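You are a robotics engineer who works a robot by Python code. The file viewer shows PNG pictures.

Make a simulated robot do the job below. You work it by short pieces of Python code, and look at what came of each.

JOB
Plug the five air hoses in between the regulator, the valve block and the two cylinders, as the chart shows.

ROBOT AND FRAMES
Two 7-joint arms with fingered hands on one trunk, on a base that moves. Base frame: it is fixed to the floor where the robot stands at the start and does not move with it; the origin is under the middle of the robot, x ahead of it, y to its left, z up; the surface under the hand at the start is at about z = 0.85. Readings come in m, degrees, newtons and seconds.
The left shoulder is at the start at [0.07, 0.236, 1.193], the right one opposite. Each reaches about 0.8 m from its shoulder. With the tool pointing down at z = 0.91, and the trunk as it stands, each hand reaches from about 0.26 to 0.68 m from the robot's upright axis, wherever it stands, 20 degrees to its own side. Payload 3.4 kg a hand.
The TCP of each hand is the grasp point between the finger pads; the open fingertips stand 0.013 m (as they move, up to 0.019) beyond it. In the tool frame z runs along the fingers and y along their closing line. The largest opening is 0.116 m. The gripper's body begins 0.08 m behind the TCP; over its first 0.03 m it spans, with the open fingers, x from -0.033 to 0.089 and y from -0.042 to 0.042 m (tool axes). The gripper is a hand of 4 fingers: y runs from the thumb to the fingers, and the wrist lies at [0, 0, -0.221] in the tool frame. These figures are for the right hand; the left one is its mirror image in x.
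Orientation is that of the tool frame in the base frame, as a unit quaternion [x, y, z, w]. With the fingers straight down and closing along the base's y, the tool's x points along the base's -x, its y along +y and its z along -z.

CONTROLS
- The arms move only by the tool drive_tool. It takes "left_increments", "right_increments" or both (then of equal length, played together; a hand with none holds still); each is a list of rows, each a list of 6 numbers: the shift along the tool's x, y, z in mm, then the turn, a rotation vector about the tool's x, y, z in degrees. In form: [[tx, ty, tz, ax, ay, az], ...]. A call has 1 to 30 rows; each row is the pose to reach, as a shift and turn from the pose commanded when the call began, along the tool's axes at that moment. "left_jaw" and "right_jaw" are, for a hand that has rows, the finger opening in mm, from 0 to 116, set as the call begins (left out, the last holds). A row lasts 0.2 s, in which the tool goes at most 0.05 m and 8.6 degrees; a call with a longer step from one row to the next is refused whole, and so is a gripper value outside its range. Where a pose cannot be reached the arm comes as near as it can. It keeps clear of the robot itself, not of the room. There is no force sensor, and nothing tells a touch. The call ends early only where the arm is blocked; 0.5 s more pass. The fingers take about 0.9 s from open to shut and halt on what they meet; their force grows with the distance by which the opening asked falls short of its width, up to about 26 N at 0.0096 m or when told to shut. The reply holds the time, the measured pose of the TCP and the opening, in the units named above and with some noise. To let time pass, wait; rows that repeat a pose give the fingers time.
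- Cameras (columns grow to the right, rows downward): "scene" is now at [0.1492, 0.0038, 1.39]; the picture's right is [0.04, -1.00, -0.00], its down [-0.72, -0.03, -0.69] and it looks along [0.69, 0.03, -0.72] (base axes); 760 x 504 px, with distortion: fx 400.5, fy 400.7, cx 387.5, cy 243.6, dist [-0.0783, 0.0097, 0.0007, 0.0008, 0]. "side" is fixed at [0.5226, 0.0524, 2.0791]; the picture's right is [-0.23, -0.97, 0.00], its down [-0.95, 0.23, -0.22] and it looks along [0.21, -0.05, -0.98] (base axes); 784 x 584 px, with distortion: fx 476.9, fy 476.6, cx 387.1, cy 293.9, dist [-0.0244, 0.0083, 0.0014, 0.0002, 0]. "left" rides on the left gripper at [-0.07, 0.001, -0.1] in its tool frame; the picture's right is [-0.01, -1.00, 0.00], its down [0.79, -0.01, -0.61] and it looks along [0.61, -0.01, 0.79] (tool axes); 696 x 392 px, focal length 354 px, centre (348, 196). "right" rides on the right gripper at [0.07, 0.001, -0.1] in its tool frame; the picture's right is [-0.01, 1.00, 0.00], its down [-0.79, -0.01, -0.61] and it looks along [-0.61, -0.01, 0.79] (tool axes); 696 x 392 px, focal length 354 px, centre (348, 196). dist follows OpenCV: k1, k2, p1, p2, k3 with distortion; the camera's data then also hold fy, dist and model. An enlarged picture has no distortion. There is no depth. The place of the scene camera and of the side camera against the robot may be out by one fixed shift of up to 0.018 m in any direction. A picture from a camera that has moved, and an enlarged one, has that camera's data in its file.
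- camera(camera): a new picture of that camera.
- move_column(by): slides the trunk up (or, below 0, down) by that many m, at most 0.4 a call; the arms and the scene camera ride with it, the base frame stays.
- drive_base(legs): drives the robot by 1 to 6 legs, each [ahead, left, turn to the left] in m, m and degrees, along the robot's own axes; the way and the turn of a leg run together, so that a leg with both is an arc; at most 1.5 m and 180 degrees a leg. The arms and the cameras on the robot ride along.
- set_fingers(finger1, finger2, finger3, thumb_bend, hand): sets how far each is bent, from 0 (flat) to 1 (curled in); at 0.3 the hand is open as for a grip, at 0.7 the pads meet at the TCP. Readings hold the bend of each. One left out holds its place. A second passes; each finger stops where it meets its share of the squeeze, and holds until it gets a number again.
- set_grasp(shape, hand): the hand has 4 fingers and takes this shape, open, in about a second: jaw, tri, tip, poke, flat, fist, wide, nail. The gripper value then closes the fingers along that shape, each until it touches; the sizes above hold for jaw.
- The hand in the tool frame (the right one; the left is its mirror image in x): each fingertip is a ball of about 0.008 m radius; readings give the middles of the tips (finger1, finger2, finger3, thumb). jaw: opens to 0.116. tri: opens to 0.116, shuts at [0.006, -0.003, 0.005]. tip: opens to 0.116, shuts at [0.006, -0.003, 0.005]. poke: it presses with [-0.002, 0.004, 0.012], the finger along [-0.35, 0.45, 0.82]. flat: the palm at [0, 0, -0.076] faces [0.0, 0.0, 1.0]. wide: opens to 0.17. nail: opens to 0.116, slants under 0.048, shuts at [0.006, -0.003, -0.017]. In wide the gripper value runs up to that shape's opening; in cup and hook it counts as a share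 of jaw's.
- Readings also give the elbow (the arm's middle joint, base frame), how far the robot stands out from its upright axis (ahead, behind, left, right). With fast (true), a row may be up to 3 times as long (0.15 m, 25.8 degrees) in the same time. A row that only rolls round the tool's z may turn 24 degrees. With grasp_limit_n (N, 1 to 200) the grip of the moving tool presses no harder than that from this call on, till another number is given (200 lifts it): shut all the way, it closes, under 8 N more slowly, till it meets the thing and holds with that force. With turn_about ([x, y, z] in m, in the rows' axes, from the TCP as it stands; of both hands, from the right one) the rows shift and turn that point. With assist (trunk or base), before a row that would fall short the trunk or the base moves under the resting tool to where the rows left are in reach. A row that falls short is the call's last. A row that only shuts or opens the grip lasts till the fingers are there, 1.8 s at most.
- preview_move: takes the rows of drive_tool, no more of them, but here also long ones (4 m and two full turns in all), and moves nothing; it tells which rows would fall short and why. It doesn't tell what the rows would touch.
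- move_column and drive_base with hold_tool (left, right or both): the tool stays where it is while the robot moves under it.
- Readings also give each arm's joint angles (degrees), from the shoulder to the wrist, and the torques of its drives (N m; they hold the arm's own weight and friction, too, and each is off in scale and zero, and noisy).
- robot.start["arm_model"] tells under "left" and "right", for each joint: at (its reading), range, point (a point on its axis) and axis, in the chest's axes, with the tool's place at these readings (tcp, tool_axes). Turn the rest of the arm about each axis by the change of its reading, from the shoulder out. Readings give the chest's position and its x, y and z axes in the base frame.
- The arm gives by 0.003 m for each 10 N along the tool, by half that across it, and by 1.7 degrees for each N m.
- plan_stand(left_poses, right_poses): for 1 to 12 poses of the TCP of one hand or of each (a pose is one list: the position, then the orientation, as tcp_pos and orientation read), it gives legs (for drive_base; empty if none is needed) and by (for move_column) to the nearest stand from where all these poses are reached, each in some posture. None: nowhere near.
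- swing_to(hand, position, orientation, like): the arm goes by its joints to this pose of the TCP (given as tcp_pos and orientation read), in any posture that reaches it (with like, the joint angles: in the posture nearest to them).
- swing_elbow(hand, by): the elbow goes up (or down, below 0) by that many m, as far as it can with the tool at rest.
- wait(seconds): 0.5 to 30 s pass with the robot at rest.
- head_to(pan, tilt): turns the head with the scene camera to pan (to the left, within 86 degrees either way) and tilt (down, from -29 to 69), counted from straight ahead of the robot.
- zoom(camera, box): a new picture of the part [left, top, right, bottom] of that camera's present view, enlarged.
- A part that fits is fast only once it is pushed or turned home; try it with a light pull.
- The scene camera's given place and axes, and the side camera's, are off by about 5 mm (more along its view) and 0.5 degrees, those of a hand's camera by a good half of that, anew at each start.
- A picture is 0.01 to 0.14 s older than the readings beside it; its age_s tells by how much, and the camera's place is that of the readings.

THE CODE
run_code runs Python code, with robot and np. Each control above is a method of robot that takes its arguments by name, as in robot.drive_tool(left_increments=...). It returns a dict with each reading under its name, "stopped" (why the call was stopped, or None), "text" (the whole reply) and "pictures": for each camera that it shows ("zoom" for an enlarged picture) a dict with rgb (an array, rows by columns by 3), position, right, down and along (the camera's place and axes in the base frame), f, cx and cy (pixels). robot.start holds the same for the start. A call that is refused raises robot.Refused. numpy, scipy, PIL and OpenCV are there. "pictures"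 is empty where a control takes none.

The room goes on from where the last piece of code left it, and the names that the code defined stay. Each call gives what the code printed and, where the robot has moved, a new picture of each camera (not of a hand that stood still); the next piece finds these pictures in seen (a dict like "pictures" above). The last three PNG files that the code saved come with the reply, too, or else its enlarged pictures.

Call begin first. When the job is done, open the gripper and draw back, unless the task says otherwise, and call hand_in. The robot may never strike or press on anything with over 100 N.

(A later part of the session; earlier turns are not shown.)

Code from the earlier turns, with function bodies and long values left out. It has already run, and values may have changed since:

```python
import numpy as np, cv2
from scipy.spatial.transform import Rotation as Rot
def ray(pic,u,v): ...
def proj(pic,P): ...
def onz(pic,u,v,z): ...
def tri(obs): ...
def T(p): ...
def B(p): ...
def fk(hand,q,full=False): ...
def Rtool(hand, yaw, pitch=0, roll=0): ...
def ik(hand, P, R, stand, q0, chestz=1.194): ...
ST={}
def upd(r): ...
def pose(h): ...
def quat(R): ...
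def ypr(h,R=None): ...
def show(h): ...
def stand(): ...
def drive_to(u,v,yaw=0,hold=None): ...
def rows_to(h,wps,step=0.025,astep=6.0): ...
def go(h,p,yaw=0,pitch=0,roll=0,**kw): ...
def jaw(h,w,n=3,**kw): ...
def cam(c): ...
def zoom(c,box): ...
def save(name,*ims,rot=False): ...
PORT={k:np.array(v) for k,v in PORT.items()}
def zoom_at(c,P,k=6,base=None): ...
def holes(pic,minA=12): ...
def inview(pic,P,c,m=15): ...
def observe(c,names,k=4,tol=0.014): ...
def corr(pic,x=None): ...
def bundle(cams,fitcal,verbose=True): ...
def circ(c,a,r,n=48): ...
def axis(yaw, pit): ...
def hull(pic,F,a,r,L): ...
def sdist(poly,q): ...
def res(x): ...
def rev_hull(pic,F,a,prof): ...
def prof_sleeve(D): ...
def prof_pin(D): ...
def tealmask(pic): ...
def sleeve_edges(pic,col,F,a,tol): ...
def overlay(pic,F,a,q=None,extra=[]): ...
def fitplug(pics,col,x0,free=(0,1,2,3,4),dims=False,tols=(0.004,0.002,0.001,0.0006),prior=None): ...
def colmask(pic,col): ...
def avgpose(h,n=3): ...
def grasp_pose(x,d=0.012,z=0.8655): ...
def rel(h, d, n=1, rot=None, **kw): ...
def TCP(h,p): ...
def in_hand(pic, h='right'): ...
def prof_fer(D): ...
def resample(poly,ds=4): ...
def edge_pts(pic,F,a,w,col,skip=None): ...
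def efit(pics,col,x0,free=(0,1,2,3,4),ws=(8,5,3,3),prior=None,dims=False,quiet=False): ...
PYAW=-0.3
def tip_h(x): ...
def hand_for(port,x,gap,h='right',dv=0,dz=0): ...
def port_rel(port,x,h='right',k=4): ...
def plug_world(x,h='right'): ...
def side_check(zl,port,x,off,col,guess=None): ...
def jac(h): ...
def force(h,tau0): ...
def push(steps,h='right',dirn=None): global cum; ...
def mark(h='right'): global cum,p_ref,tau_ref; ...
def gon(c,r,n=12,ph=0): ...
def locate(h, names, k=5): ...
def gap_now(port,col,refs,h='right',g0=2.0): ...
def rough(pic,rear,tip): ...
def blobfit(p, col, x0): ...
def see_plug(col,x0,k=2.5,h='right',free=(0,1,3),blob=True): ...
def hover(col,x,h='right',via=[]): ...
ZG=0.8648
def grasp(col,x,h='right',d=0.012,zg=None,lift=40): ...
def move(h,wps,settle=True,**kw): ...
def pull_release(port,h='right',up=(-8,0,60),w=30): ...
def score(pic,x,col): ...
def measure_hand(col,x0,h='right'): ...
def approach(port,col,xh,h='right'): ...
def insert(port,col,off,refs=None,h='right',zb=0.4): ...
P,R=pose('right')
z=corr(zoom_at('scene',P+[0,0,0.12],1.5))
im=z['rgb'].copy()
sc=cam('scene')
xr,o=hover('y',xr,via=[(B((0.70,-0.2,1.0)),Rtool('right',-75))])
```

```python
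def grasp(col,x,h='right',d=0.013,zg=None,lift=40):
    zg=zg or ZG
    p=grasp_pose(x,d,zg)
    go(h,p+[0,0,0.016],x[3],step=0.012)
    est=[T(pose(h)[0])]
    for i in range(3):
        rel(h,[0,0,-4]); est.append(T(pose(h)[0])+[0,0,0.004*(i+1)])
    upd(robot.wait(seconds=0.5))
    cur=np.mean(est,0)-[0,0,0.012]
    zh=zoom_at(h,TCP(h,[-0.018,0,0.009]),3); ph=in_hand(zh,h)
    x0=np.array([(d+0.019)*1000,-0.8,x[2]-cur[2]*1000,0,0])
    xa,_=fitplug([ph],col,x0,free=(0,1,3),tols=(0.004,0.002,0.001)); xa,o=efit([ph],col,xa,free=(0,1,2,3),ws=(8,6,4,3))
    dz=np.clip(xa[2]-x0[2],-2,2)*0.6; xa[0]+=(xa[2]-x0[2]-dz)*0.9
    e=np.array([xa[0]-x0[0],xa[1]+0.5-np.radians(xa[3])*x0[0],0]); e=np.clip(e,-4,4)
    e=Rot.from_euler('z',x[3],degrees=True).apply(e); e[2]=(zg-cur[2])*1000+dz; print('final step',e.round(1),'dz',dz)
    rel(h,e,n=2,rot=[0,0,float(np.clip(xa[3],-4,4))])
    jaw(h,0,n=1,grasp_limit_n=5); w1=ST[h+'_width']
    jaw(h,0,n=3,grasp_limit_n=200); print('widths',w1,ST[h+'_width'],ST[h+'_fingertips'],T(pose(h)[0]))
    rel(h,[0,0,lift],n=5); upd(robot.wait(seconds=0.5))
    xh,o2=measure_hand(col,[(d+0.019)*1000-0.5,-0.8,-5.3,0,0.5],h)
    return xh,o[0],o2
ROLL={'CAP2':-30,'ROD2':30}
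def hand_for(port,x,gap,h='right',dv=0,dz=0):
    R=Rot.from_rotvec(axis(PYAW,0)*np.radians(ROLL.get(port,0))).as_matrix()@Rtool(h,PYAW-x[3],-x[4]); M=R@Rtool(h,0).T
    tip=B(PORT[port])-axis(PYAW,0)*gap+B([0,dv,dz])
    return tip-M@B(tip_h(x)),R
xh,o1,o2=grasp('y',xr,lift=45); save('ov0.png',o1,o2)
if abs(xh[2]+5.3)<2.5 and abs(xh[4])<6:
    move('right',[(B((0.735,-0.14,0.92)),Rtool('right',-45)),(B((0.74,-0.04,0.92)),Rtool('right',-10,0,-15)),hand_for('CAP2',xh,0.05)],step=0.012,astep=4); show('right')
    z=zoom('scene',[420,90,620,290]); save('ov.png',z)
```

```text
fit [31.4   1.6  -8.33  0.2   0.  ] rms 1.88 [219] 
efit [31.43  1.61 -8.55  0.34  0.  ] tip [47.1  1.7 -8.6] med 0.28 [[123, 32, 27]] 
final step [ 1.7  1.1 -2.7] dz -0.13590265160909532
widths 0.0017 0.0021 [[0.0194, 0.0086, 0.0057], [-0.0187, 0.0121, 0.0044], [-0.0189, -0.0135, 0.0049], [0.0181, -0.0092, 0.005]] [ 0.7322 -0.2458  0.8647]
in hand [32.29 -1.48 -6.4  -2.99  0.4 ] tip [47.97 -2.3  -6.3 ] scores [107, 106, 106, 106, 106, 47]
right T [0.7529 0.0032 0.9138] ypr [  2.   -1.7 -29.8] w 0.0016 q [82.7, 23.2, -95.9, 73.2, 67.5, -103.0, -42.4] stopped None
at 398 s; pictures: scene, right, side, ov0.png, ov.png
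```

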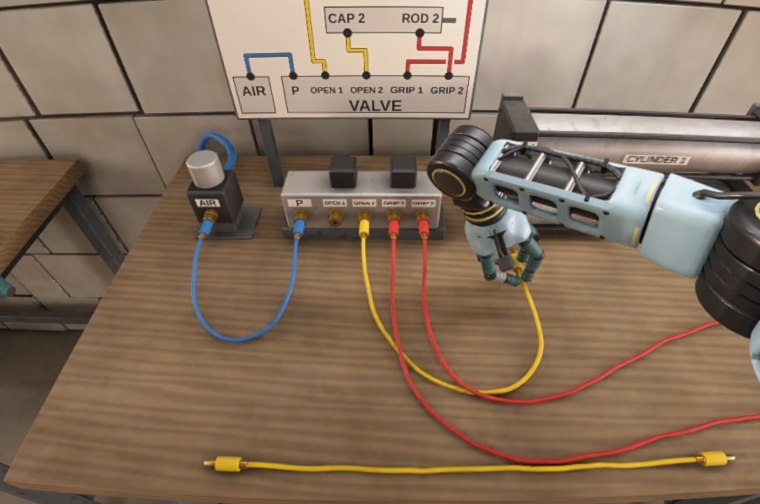

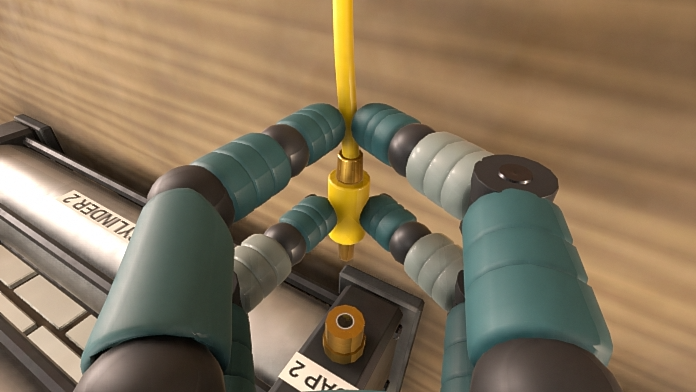

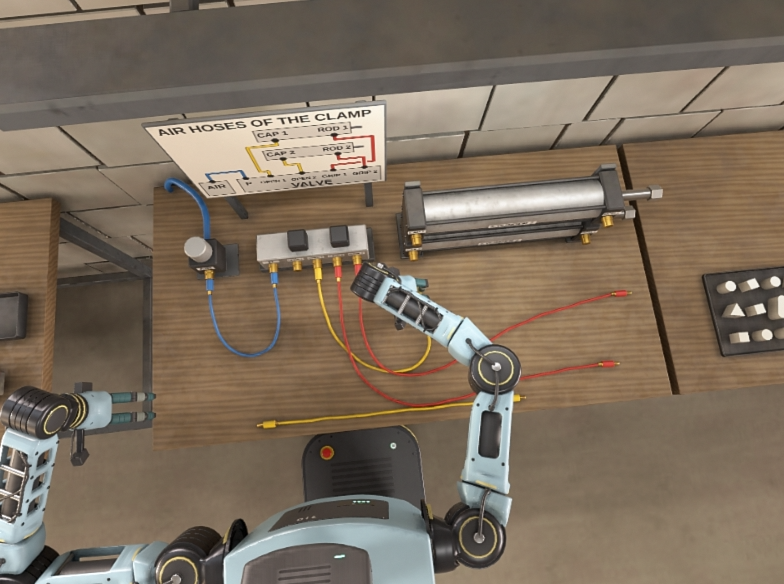

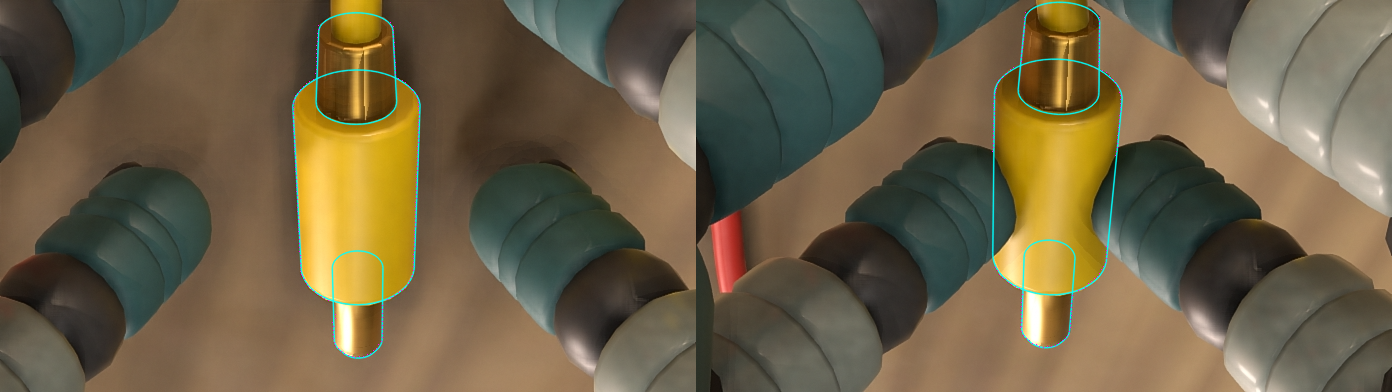

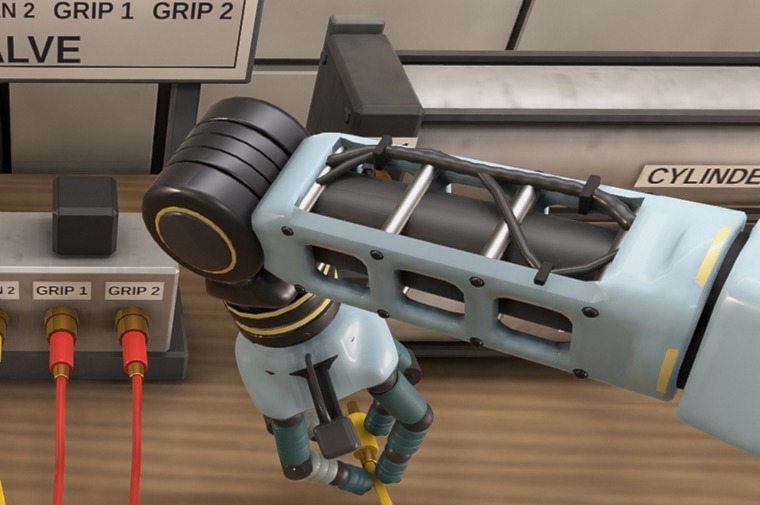

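```python
xh,off=approach('CAP2','y',xh); show('right'); z=zoom('side',[360,210,460,310]); save('ov0.png',z)
```

```text
in hand [32.19 -1.53 -7.69 -2.76 -1.12] tip [47.86 -2.28 -8.  ] scores [101, 101, 101, 101, 101, 101]
in hand [32.   -1.47 -7.37 -2.55 -1.38] tip [47.68 -2.17 -7.75] scores [107, 107, 107, 107, 106, 106]
Traceback (most recent call last):
  File "code61", line 1, in <module>
    xh,off=approach('CAP2','y',xh); show('right'); z=zoom('side',[360,210,460,310]); save('ov0.png',z)
           ~~~~~~~~^^^^^^^^^^^^^^^
  File "code42", line 25, in approach
    off,zz=port_rel(port,xh,h); save('ov.png',o,zz)
           ~~~~~~~~^^^^^^^^^^^
  File "code24", line 5, in port_rel
    hh=min(hs,key=lambda t:np.hypot(t[0]-pr[0],t[1]-pr[1]))
ValueError: min() iterable argument is empty
at 403 s; pictures: scene, right, side, 721_zoom.png, 725_zoom.png, 729_zoom.png
```

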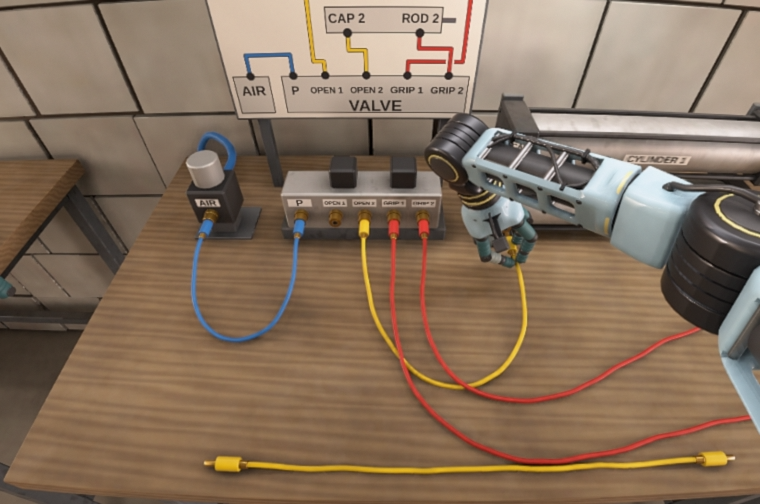

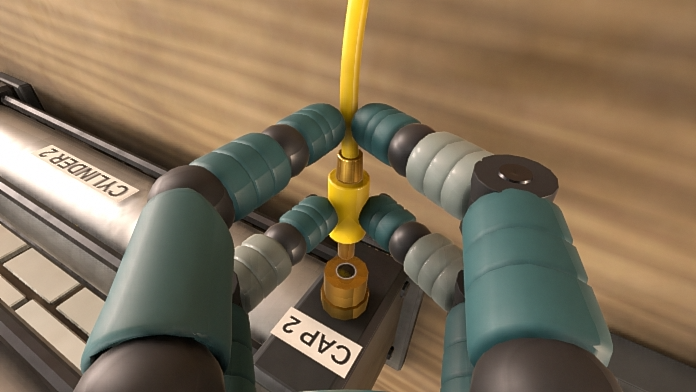

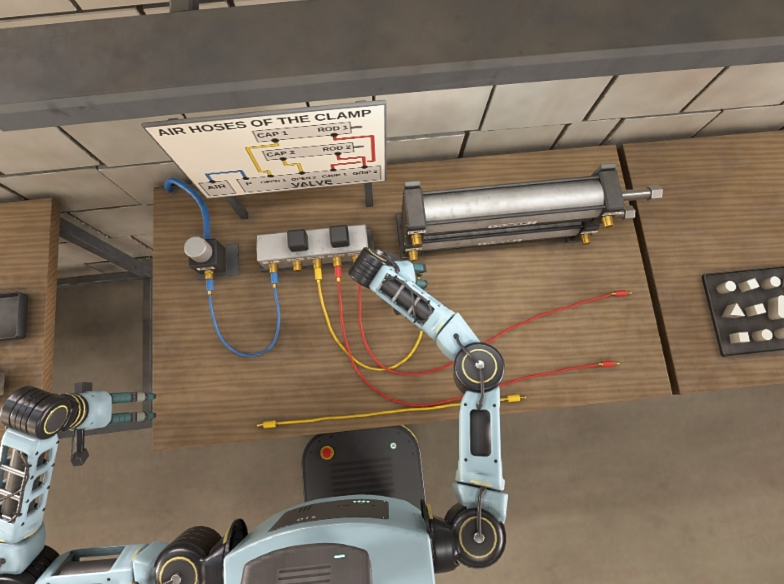

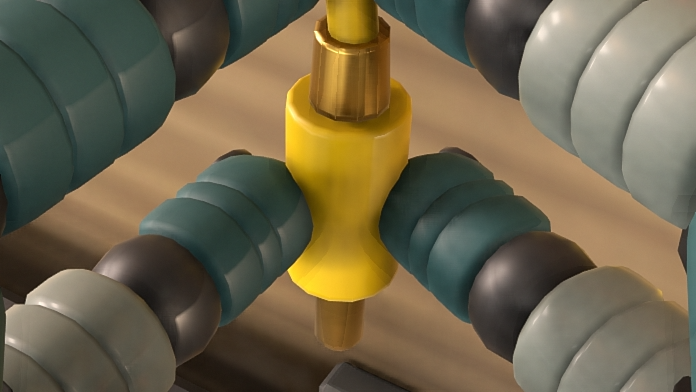

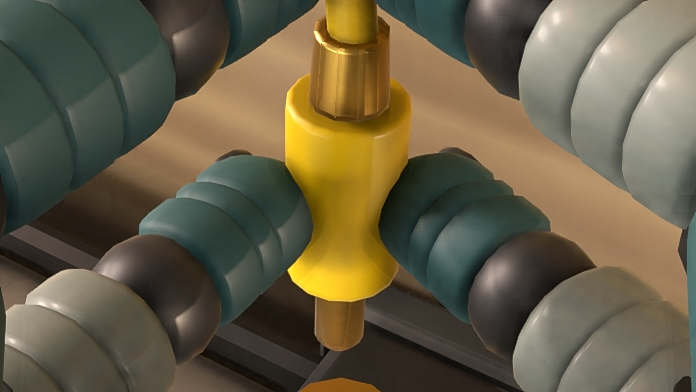

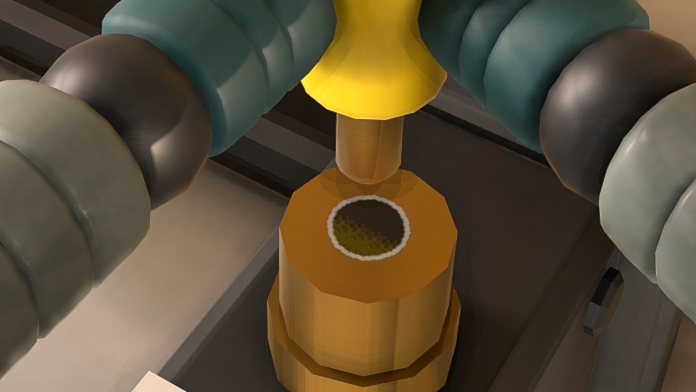

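```python
def holes(pic,minA=12):
    im=pic['rgb'].astype(float); g=cv2.GaussianBlur(im,(0,0),0.7)
    R_,G_,B_=g[...,0],g[...,1],g[...,2]
    orange=(R_>1.35*G_-5)&(R_>2.6*B_)&(R_>60)&(G_>0.42*R_)
    n,lab,st,cen=cv2.connectedComponentsWithStats((~orange).astype(np.uint8),connectivity=4)
    out=[]; H,W=orange.shape
    for i in range(1,n):
        x,y,w,h,a=st[i]
        if a<minA or a>40000 or x==0 or y==0 or x+w==W or y+h==H: continue
        c=max(cv2.findContours((lab==i).astype(np.uint8),cv2.RETR_EXTERNAL,cv2.CHAIN_APPROX_NONE)[0],key=len)
        if len(c)<8: continue
        m=np.zeros((H,W),np.uint8); cv2.drawContours(m,[c],0,1,-1); a=m.sum(); yy,xx=np.nonzero(m)
        (cx,cy),(e1,e2),an=cv2.fitEllipse(c); fill=a/(np.pi*(e1+1)*(e2+1)/4)
        if not(0.9<fill<1.1) or min(e1,e2)/max(e1,e2)<0.3: continue
        if g[int(round(yy.mean())),int(round(xx.mean()))].max()>110: continue
        out.append((float(xx.mean()),float(yy.mean()),float(max(e1,e2)+1),float(min(e1,e2)+1)))
    return out
xh,o=measure_hand('y',xh); off,zz=port_rel('CAP2',xh); print(holes(zz)); show('right'); z=zoom('side',[360,210,460,310]); save('ov0.png',z); save('ov.png',o,zz)
```

```text
in hand [31.97 -1.51 -8.63 -2.46 -2.34] tip [47.65 -2.18 -9.27] scores [97, 78, 78, 77, 76, 75]
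port - tip (img) [11.35  0.45 -0.16] (kin) [11.04 -1.2   0.31] ring d 9.94 plug dir [ 0.4  -2.34]
[(367.670054200542, 227.47199638663054, 84.56781005859375, 66.83650970458984)]
right T [0.79   0.0047 0.9134] ypr [  2.9  -0.  -30.2] w 0.0016 q [82.6, 17.2, -96.0, 60.3, 65.2, -99.1, -49.2] stopped None
at 404 s; pictures: ov0.png, ov.png
```

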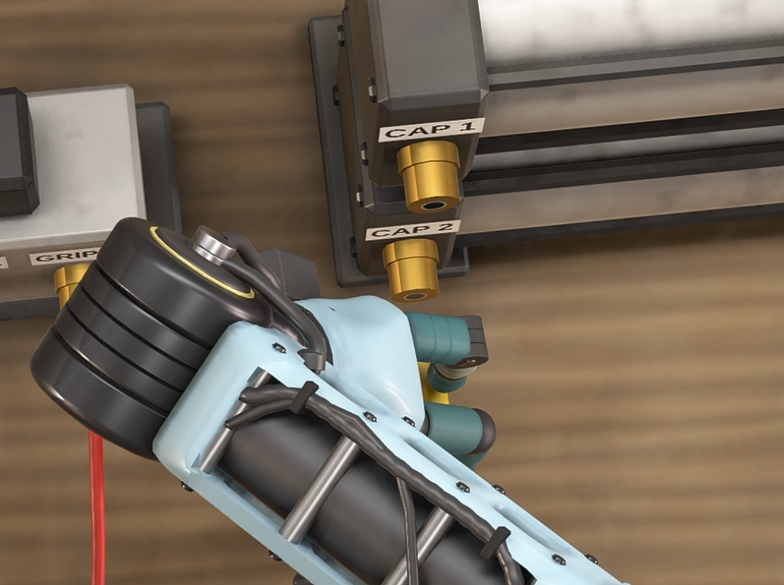

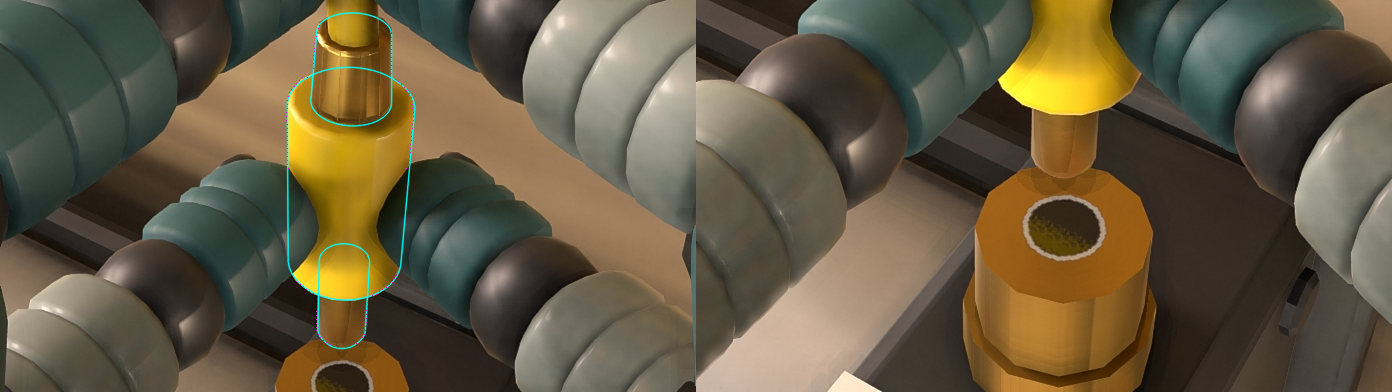

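```python
zh=zoom_at('right',TCP('right',[-0.018,0,0.005]),3); xh,o=efit([in_hand(zh)],'y',xh,ws=(8,4,3))
off,zz=port_rel('CAP2',xh)
if xh[2]>-11.5:
    rel('right',[off[0]-2.0,off[1]+0.4,off[2]+0.7],n=2); mark()
    za=zoom_at('right',B(PORT['CAP2']-[0.004,0,0]),4)
    for s in [3,3,3]:
        push([s])
        if force('right',tau_ref)[0]>9: break
    zb_=zoom_at('right',B(PORT['CAP2']-[0.012,0,0]),3); save('ov.png',za,zb_)
else: save('ov.png',o[0],zz)
```

```text
efit [31.99 -1.52 -8.64 -2.47 -2.32] tip [47.7 -2.2 -9.3] med 0.45 [[67, 31, 25]] 
port - tip (img) [11.34  0.46 -0.15] (kin) [11.03 -1.19  0.31] ring d 9.94 plug dir [ 0.39 -2.33]
cmd 3.0 moved [ 4.4 -1.1  1. ] F [ 0.2 -0.4 -1. ] ypr [  2.9  -0.  -30.2] 
cmd 6.0 moved [ 6.9 -0.   0.4] F [ 1.3 -1.2 -1.9] ypr [  3.   -0.  -30.2] 
cmd 9.0 moved [8.3 0.7 1.5] F [ 4.8 -1.  -1.9] ypr [  2.9  -0.  -30.2]
at 407 s; pictures: scene, right, side, ov.png
```

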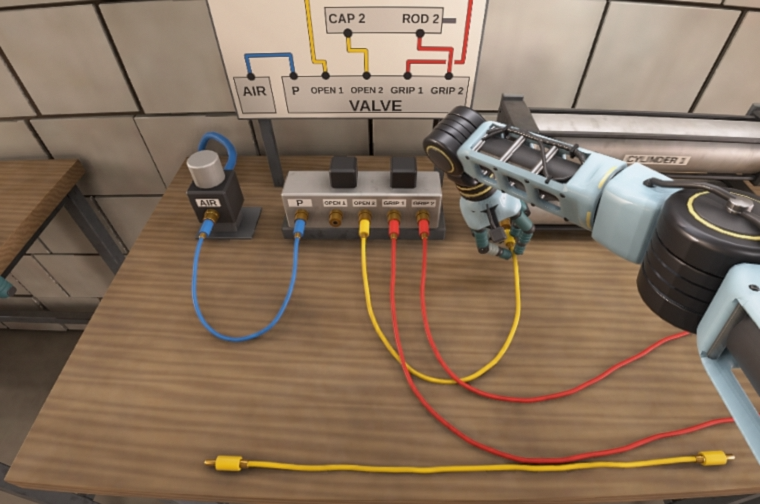

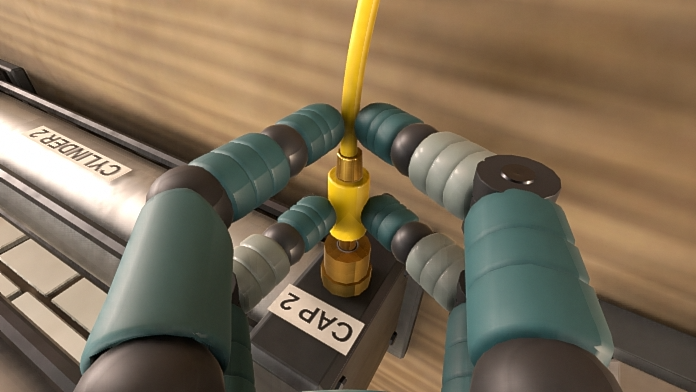

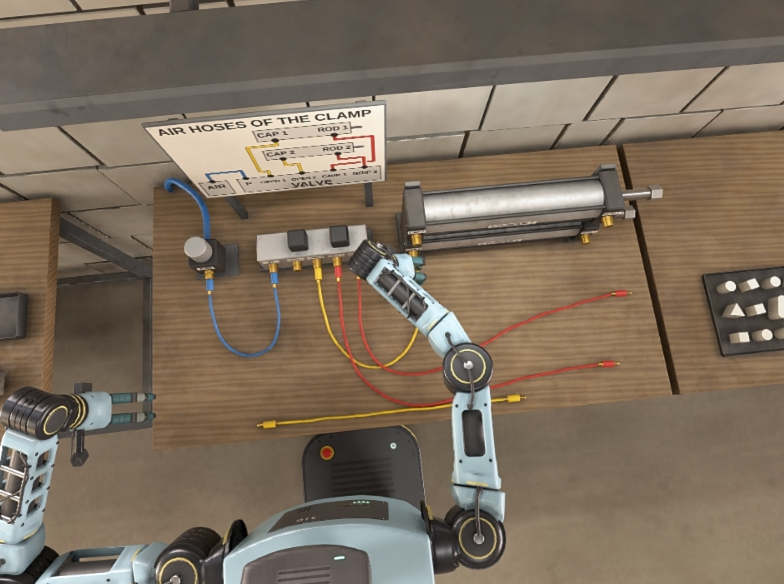

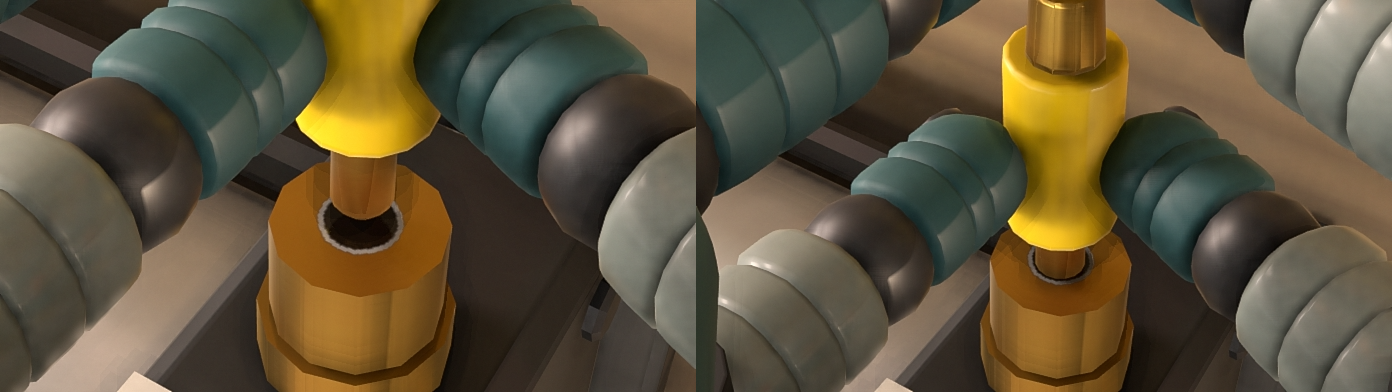

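```python
push([3]); rel('right',T(pose('right')[1][:,2])*0.8)
for s in [2.5,2,2,1.5,1.5,1.5]:
    push([s])
    if force('right',tau_ref)[0]>23: break
zb_=zoom_at('right',B(PORT['CAP2']-[0.010,0,0]),3); z=zoom('side',[360,210,460,310]); save('ov.png',zb_,z)
```

```text
cmd 12.0 moved [12.4 -0.5 -0.6] F [ 4.3 -1.1 -2.5] ypr [  2.9  -0.  -30.2] 
cmd 14.5 moved [13.6 -0.2  1.2] F [ 6.6 -1.1 -3. ] ypr [  2.9  -0.1 -30.1] 
cmd 16.5 moved [14.8 -0.7  1.3] F [ 9.9 -1.8 -2.4] ypr [  2.9  -0.2 -29.9] 
cmd 18.5 moved [16.  -1.2  1.8] F [13.2 -2.1 -3.3] ypr [  2.8  -0.1 -30.1] 
cmd 20.0 moved [17.  -1.1  0.5] F [14.7 -1.7 -1.8] ypr [  2.9  -0.3 -29.9] 
cmd 21.5 moved [18.7 -1.1  0.4] F [16.7 -2.6 -3.4] ypr [  2.8  -0.2 -30.1] 
cmd 23.0 moved [19.7 -0.6  0.9] F [16.6 -2.1 -1.3] ypr [  3.   -0.4 -30. ]
at 411 s; pictures: scene, right, side, ov.png
```

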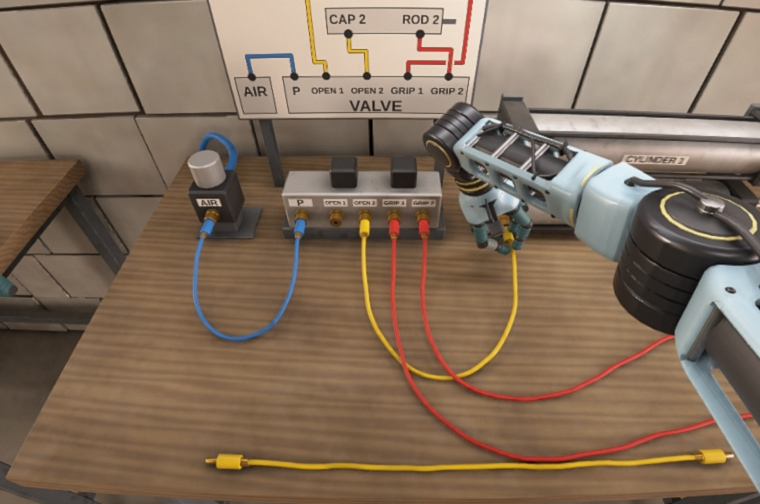

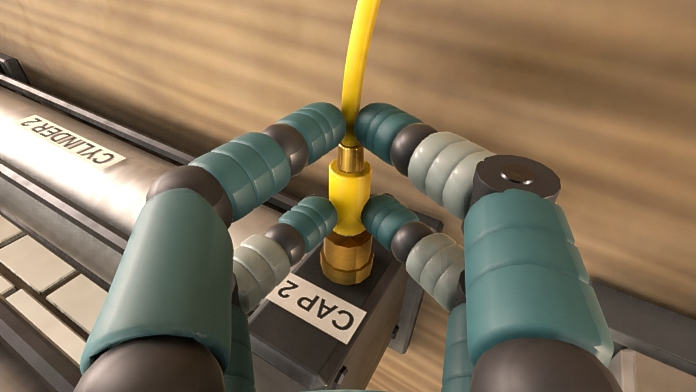

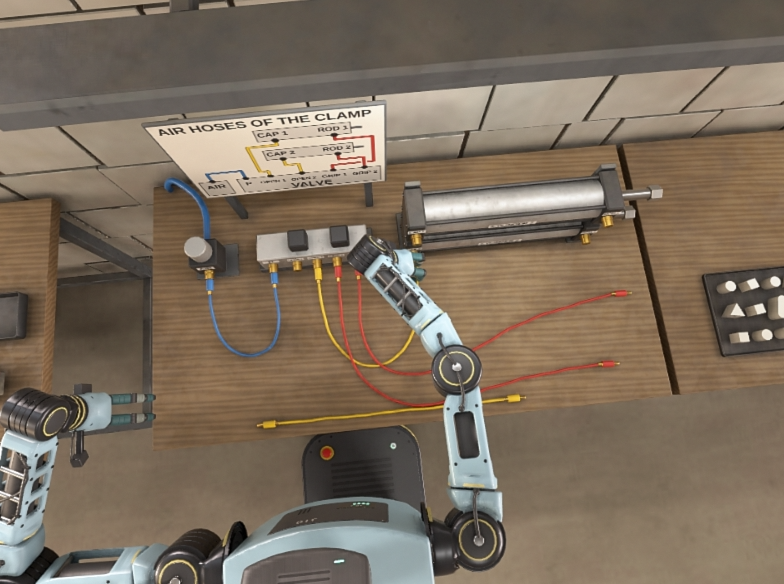

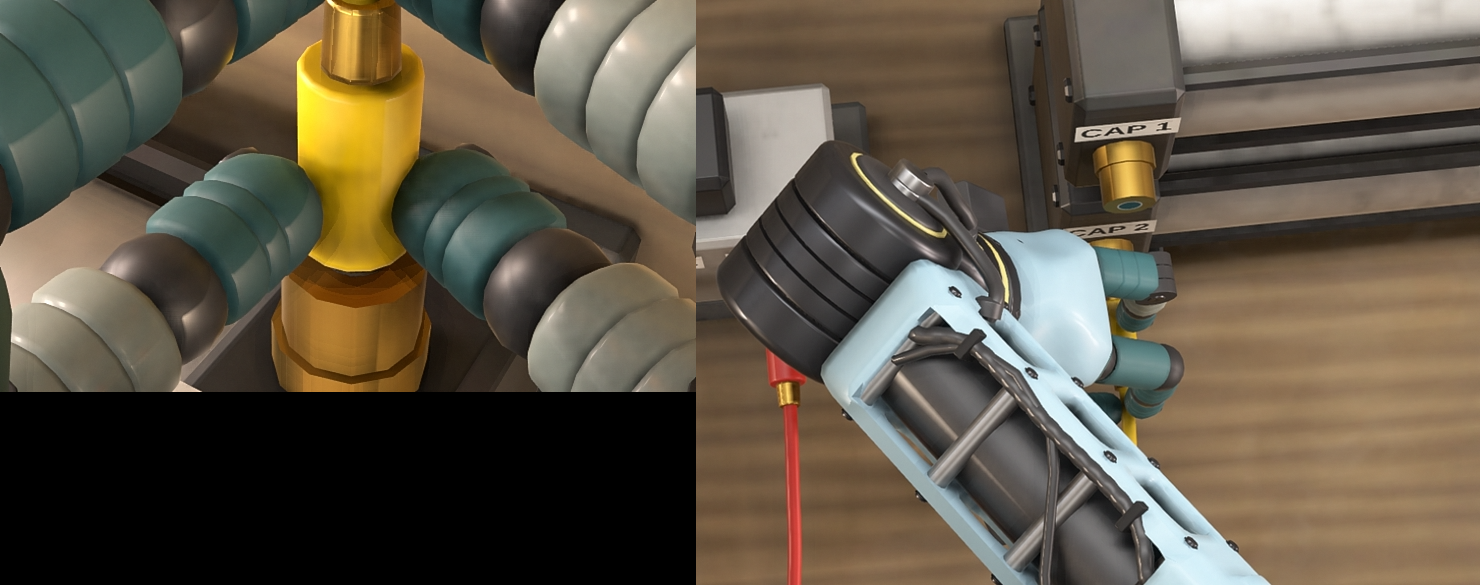

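```python
push([-3,-2,-1.5])
jaw('right',24,n=4); upd(robot.wait(seconds=0.5))
def measure_free(col,x0,h='right'):
    zh=zoom_at(h,TCP(h,[-0.016,0,0.006]),3); ph=in_hand(zh,h); x0=np.array(x0,float); c=[]
    for dx in ([0,0,0,0,0],[2,0,0,0,0],[-2,0,0,0,0],[0,1,0,2,0],[0,-1,0,-2,0]):
        x,o=efit([ph],col,x0+dx,ws=(14,9,5,3,3),quiet=True,prior=lambda x:np.array([x[4]/3])); c.append((score(ph,x,col),x,o[0]))
    c.sort(key=lambda t:-t[0]); print('free',c[0][1].round(2),[round(t[0]) for t in c]); return c[0][1],c[0][2]
xf,o=measure_free('y',[28,-1.5,-8,-2.5,-1]); save('ov.png',o); show('right')
```

```text
cmd 20.0 moved [20.1 -0.5  0.5] F [ 8.3 -2.1 -3.1] ypr [  3.  -0. -30.] 
cmd 18.0 moved [19.7 -0.5  0.6] F [ 3.  -1.8 -1.9] ypr [  3.1   0.  -30. ] 
cmd 16.5 moved [19.3 -0.6  0.7] F [-0.5 -2.5 -1.6] ypr [  3.    0.2 -29.9] 
free [30.88 -0.73 -7.44 -2.26  1.07] [122, 120, 120, 96, 92]
right T [0.8166 0.0038 0.9122] ypr [  2.9  -0.1 -30.1] w 0.0234 q [82.2, 10.8, -95.5, 46.8, 64.3, -96.5, -55.9] stopped None
at 415 s; pictures: scene, right, side, ov.png
```

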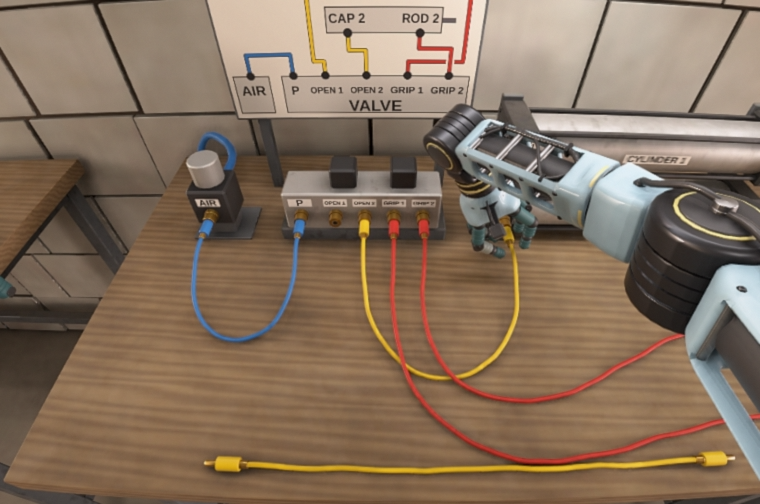

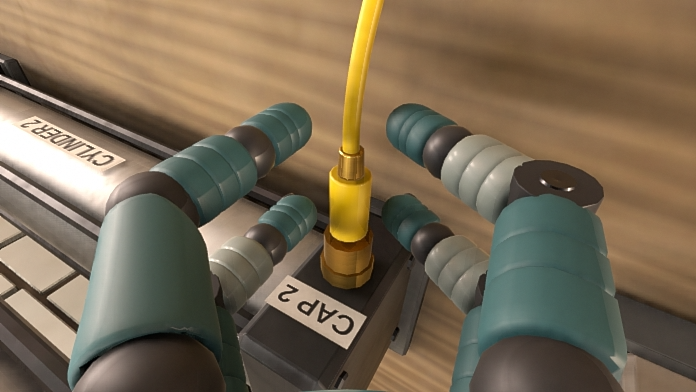

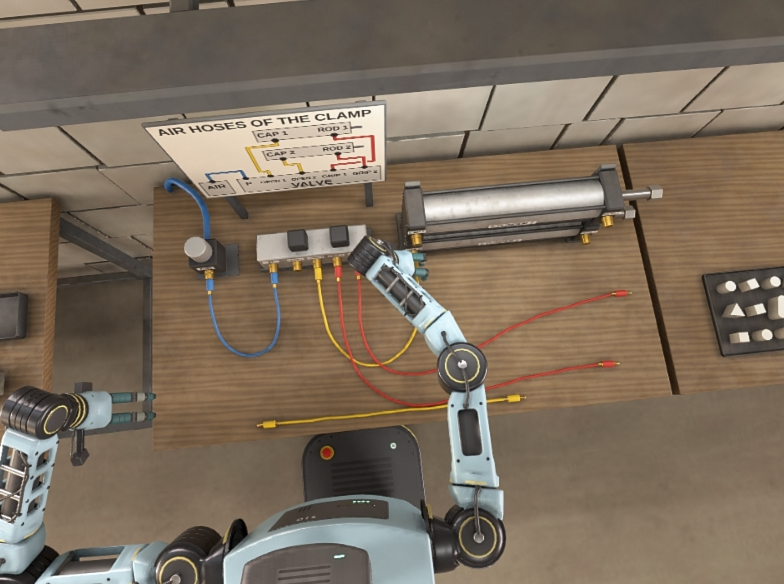

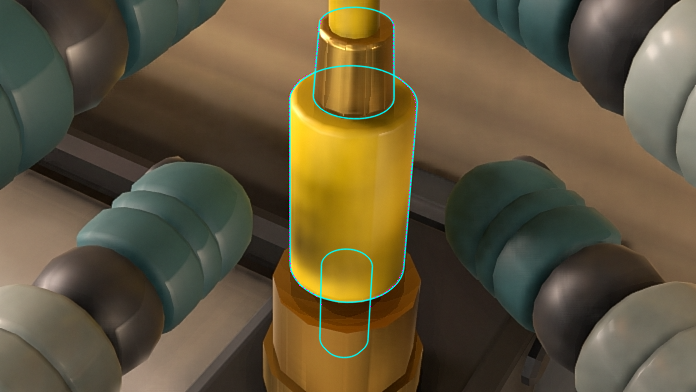

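```python
def relh(h,d,rot=None,n=2):
    M=pose(h)[1]@Rtool(h,0).T
    return rel(h,T(M@B(d)),n=n,rot=None if rot is None else T(M@B(rot)))
relh('right',[-3,0.7,-3.0],rot=[0,0,-1.5]); upd(robot.wait(seconds=0.5))
xf,o=measure_free('y',[33.9,-0.5,-4.4,-0.7,1])
jaw('right',0,n=1,grasp_limit_n=5); jaw('right',0,n=3,grasp_limit_n=200); print(ST['right_fingertips'])
mark()
for s in [2,2,2,1.5,1.5,1.5]:
    push([s])
    if force('right',tau_ref)[0]>23: break
zb_=zoom_at('right',B(PORT['CAP2']-[0.010,0,0]),3); save('ov.png',o,zb_)
```

```text
free [34.17 -0.84 -4.16 -0.72  1.2 ] [120, 119, 119, 119, 119]
[[0.0192, 0.0101, 0.0048], [-0.019, 0.0133, 0.004], [-0.0196, -0.0122, 0.0033], [0.0189, -0.0077, 0.006]]
cmd 2.0 moved [ 0.1 -0.1  0.2] F [ 3.2 -0.3  2. ] ypr [  1.4   0.3 -30.2] 
cmd 4.0 moved [ 1.2 -0.6  0.1] F [10.6  0.4  0.1] ypr [  1.5   0.1 -30. ] 
cmd 6.0 moved [ 1.6 -0.5  0.4] F [12.8  0.1  0.5] ypr [  1.4   0.2 -30. ] 
cmd 7.5 moved [ 2.6 -0.6 -0.2] F [13.8 -0.1 -0.2] ypr [  1.4   0.  -30. ] 
cmd 9.0 moved [ 3.  -0.3  0.1] F [17.6  1.5  0.8] ypr [  1.3   0.1 -30.2] 
cmd 10.5 moved [4.  0.  0.7] F [21.7  0.3  2. ] ypr [  1.1   0.  -30.2]
at 422 s; pictures: scene, right, left, side, ov.png
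```

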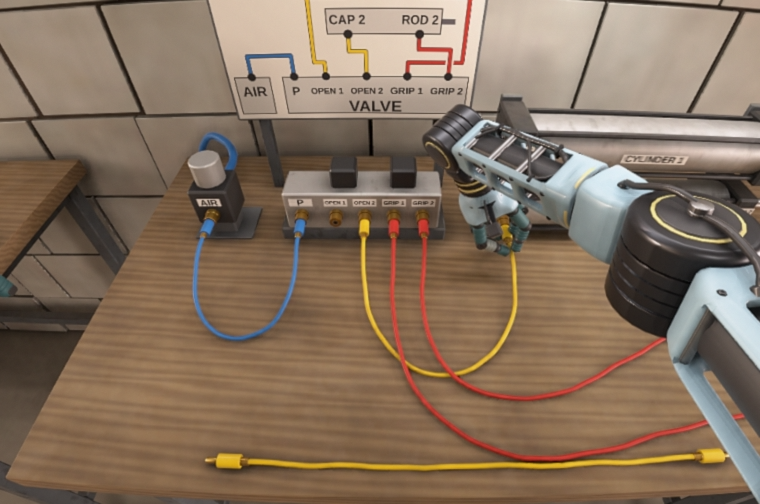

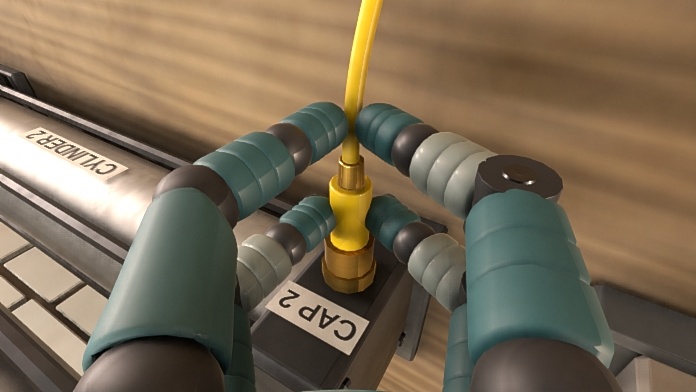

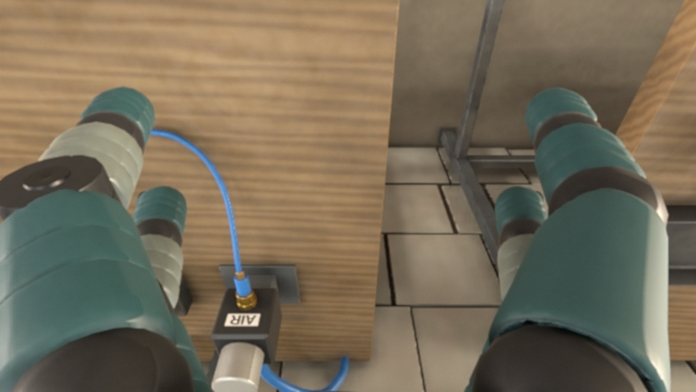

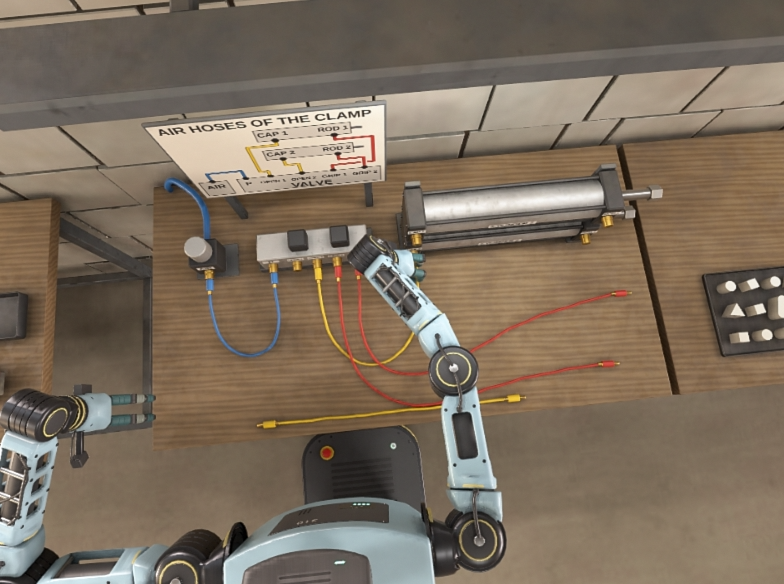

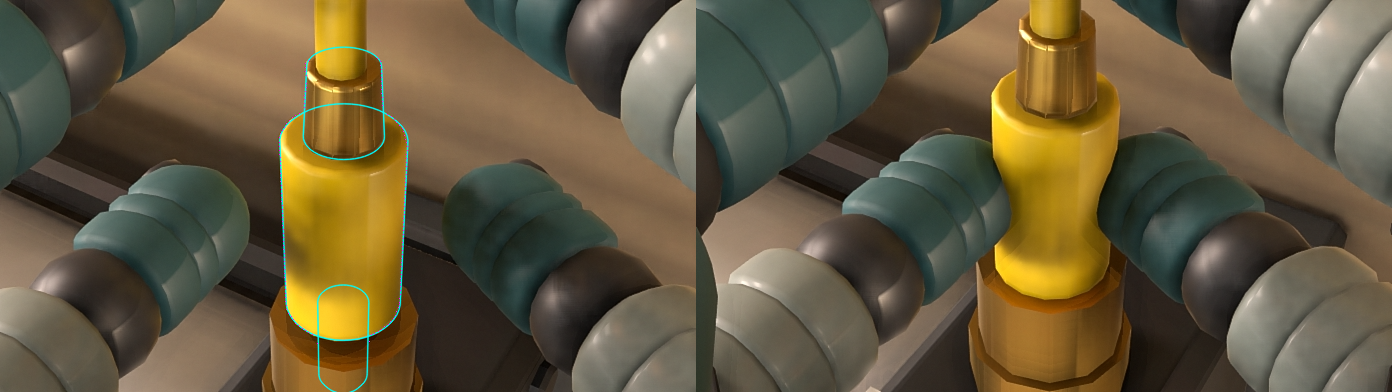

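```python
push([-3])
z1,z2=pull_release('CAP2',w=28,up=(-22,15,26)); save('ov0.png',z1,z2)
go('right',(0.74,0.02,0.98),0,0,-10); z3=zoom_at('right',B(PORT['CAP2']-[0.015,0,0]),4)
go('right',(0.66,-0.1,1.06),-20,0,0); z4=zoom_at('scene',B(PORT['CAP2']-[0.015,0,0]),6); save('ov.png',z3,z4)
```

```text
cmd 7.5 moved [ 3.7 -0.   0.7] F [14.9  0.9  1.3] ypr [  1.3   0.1 -30.2] 
cmd 4.5 moved [2.  0.5 0.7] F [7.3 1.3 0.3] ypr [  1.3   0.3 -30.2] 
cmd 3.0 moved [1.8 0.3 0.6] F [2.7 0.5 0.6] ypr [  1.5   0.1 -30.2] 
cmd 1.5 moved [ 3.2  0.4 -0.6] F [-3.5  0.3 -0.1] ypr [  1.4   0.4 -30.2] 
cmd 3.0 moved [ 3.4  0.3 -0.4] F [-0.6 -0.2  1.8] ypr [  1.4   0.3 -30.2]
at 433 s; pictures: scene, right, side, ov0.png, ov.png
```

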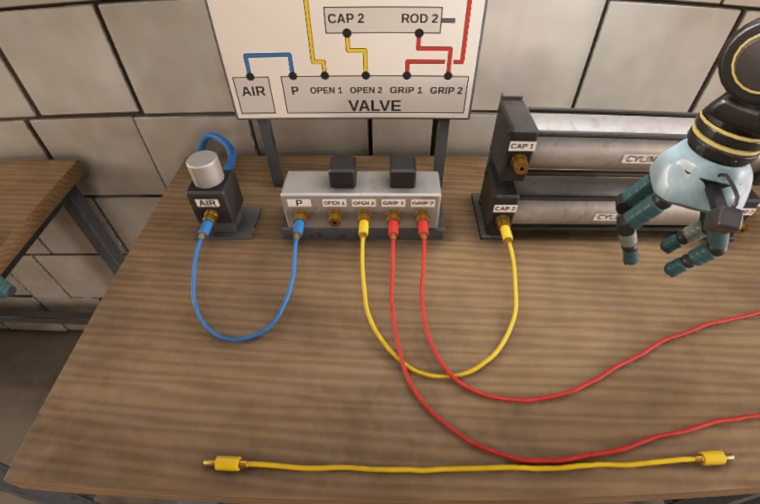

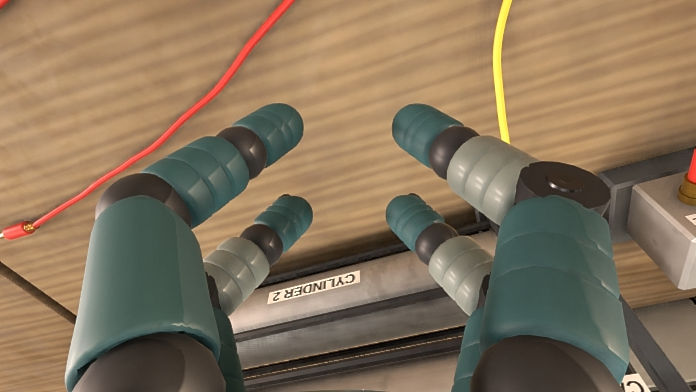

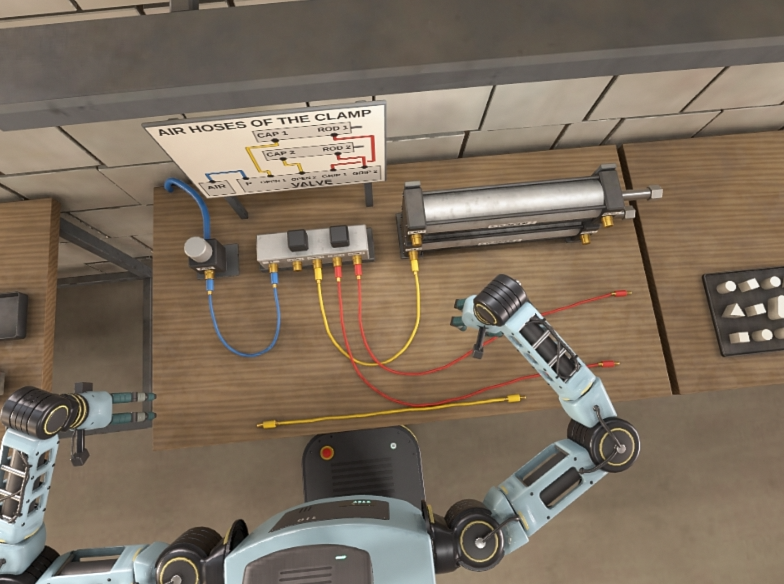

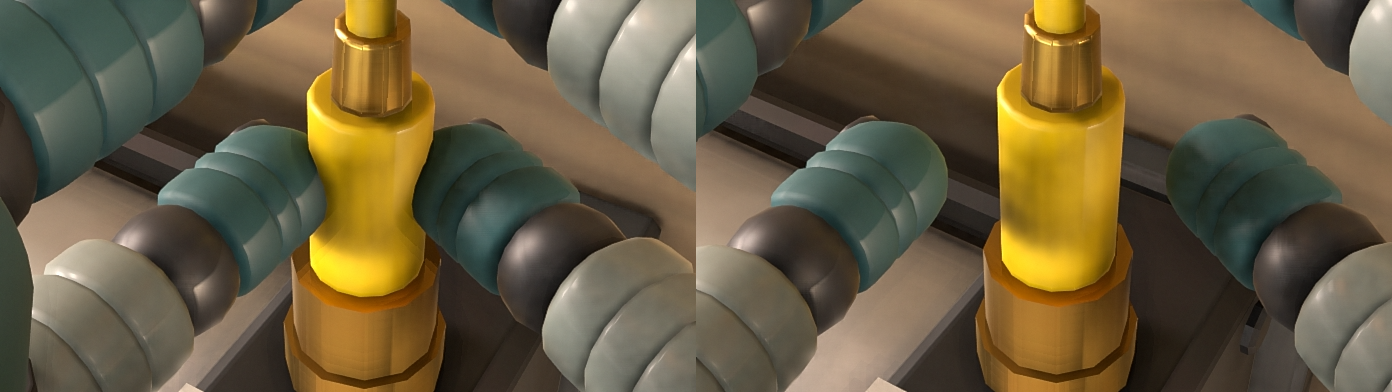

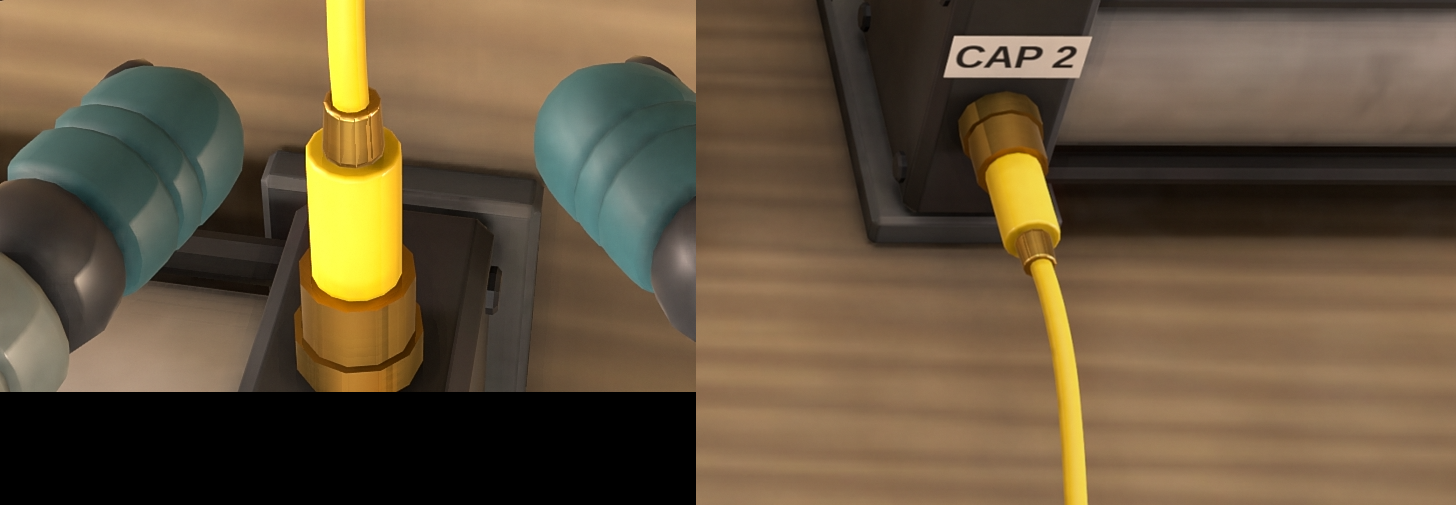

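```python
ZG=0.8638
go('right',(0.62,-0.05,1.08),0,0,0)
drive_to(0.205,-0.21,0); upd(robot.wait(seconds=1)); jaw('right',116)
for p,y,pi,ro in [((0.73,-0.44,1.08),0,0,0),((0.76,-0.44,1.04),0,15,0),((0.76,-0.50,1.0),30,10,0),((0.76,-0.38,1.0),-30,10,0),((0.77,-0.44,0.95),0,0,0),((0.75,-0.44,0.94),0,15,20),((0.74,-0.45,1.03),0,0,-15),((0.70,-0.44,1.0),0,20,0)]:
    go('right',p,y,pi,ro); observe('right',['ROD1','ROD2'])
_,pts=bundle(['right'],[],False)
```

```text
stand [ 0.2029 -0.2051 -0.15  ] None
right [('ROD1', np.float64(2.3), np.float64(10.0)), ('ROD2', np.float64(2.2), np.float64(10.1))]
right [('ROD1', np.float64(0.8), np.float64(10.0)), ('ROD2', np.float64(1.0), np.float64(10.0))]
right [('ROD1', np.float64(1.7), np.float64(10.8)), ('ROD2', np.float64(0.7), np.float64(9.9))]
right [('ROD1', np.float64(1.7), np.float64(10.9)), ('ROD2', np.float64(2.1), np.float64(9.9))]
right [('ROD2', np.float64(0.6), np.float64(9.9))]
right [('ROD2', np.float64(1.9), np.float64(9.9))]
right [('ROD1', np.float64(1.2), np.float64(9.9)), ('ROD2', np.float64(1.0), np.float64(10.1))]
right [('ROD1', np.float64(1.0), np.float64(10.7)), ('ROD2', np.float64(1.3), np.float64(10.0))]
rms 0.6032111928989655
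AIR [852.6 512.2 916. ] [0.3 0.3 0.3]
CAP1 [ 849.3   -0.5 1031.3] [0.9 0.3 0.7]
CAP2 [849.   -0.6 906.8] [0.9 0.4 1.1]
GRIP1 [850.4 192.3 917.3] [0.3 0.1 0.3]
GRIP2 [850.5 142.  916.8] [0.3 0.2 0.3]
OPEN1 [850.4 291.9 917.6] [0.3 0.2 0.3]
OPEN2 [850.8 242.2 917.1] [0.4 0.2 0.4]
P [851.4 351.1 916.6] [0.6 0.3 0.6]
ROD1 [ 849.6 -444.8 1031.2] [0.5 0.3 0.2]
ROD2 [ 849.8 -444.7  905.4] [0.4 0.2 0.4]
at 458 s; pictures: scene, right, left, side, 842_zoom.png, 846_zoom.png, 847_zoom.png
```

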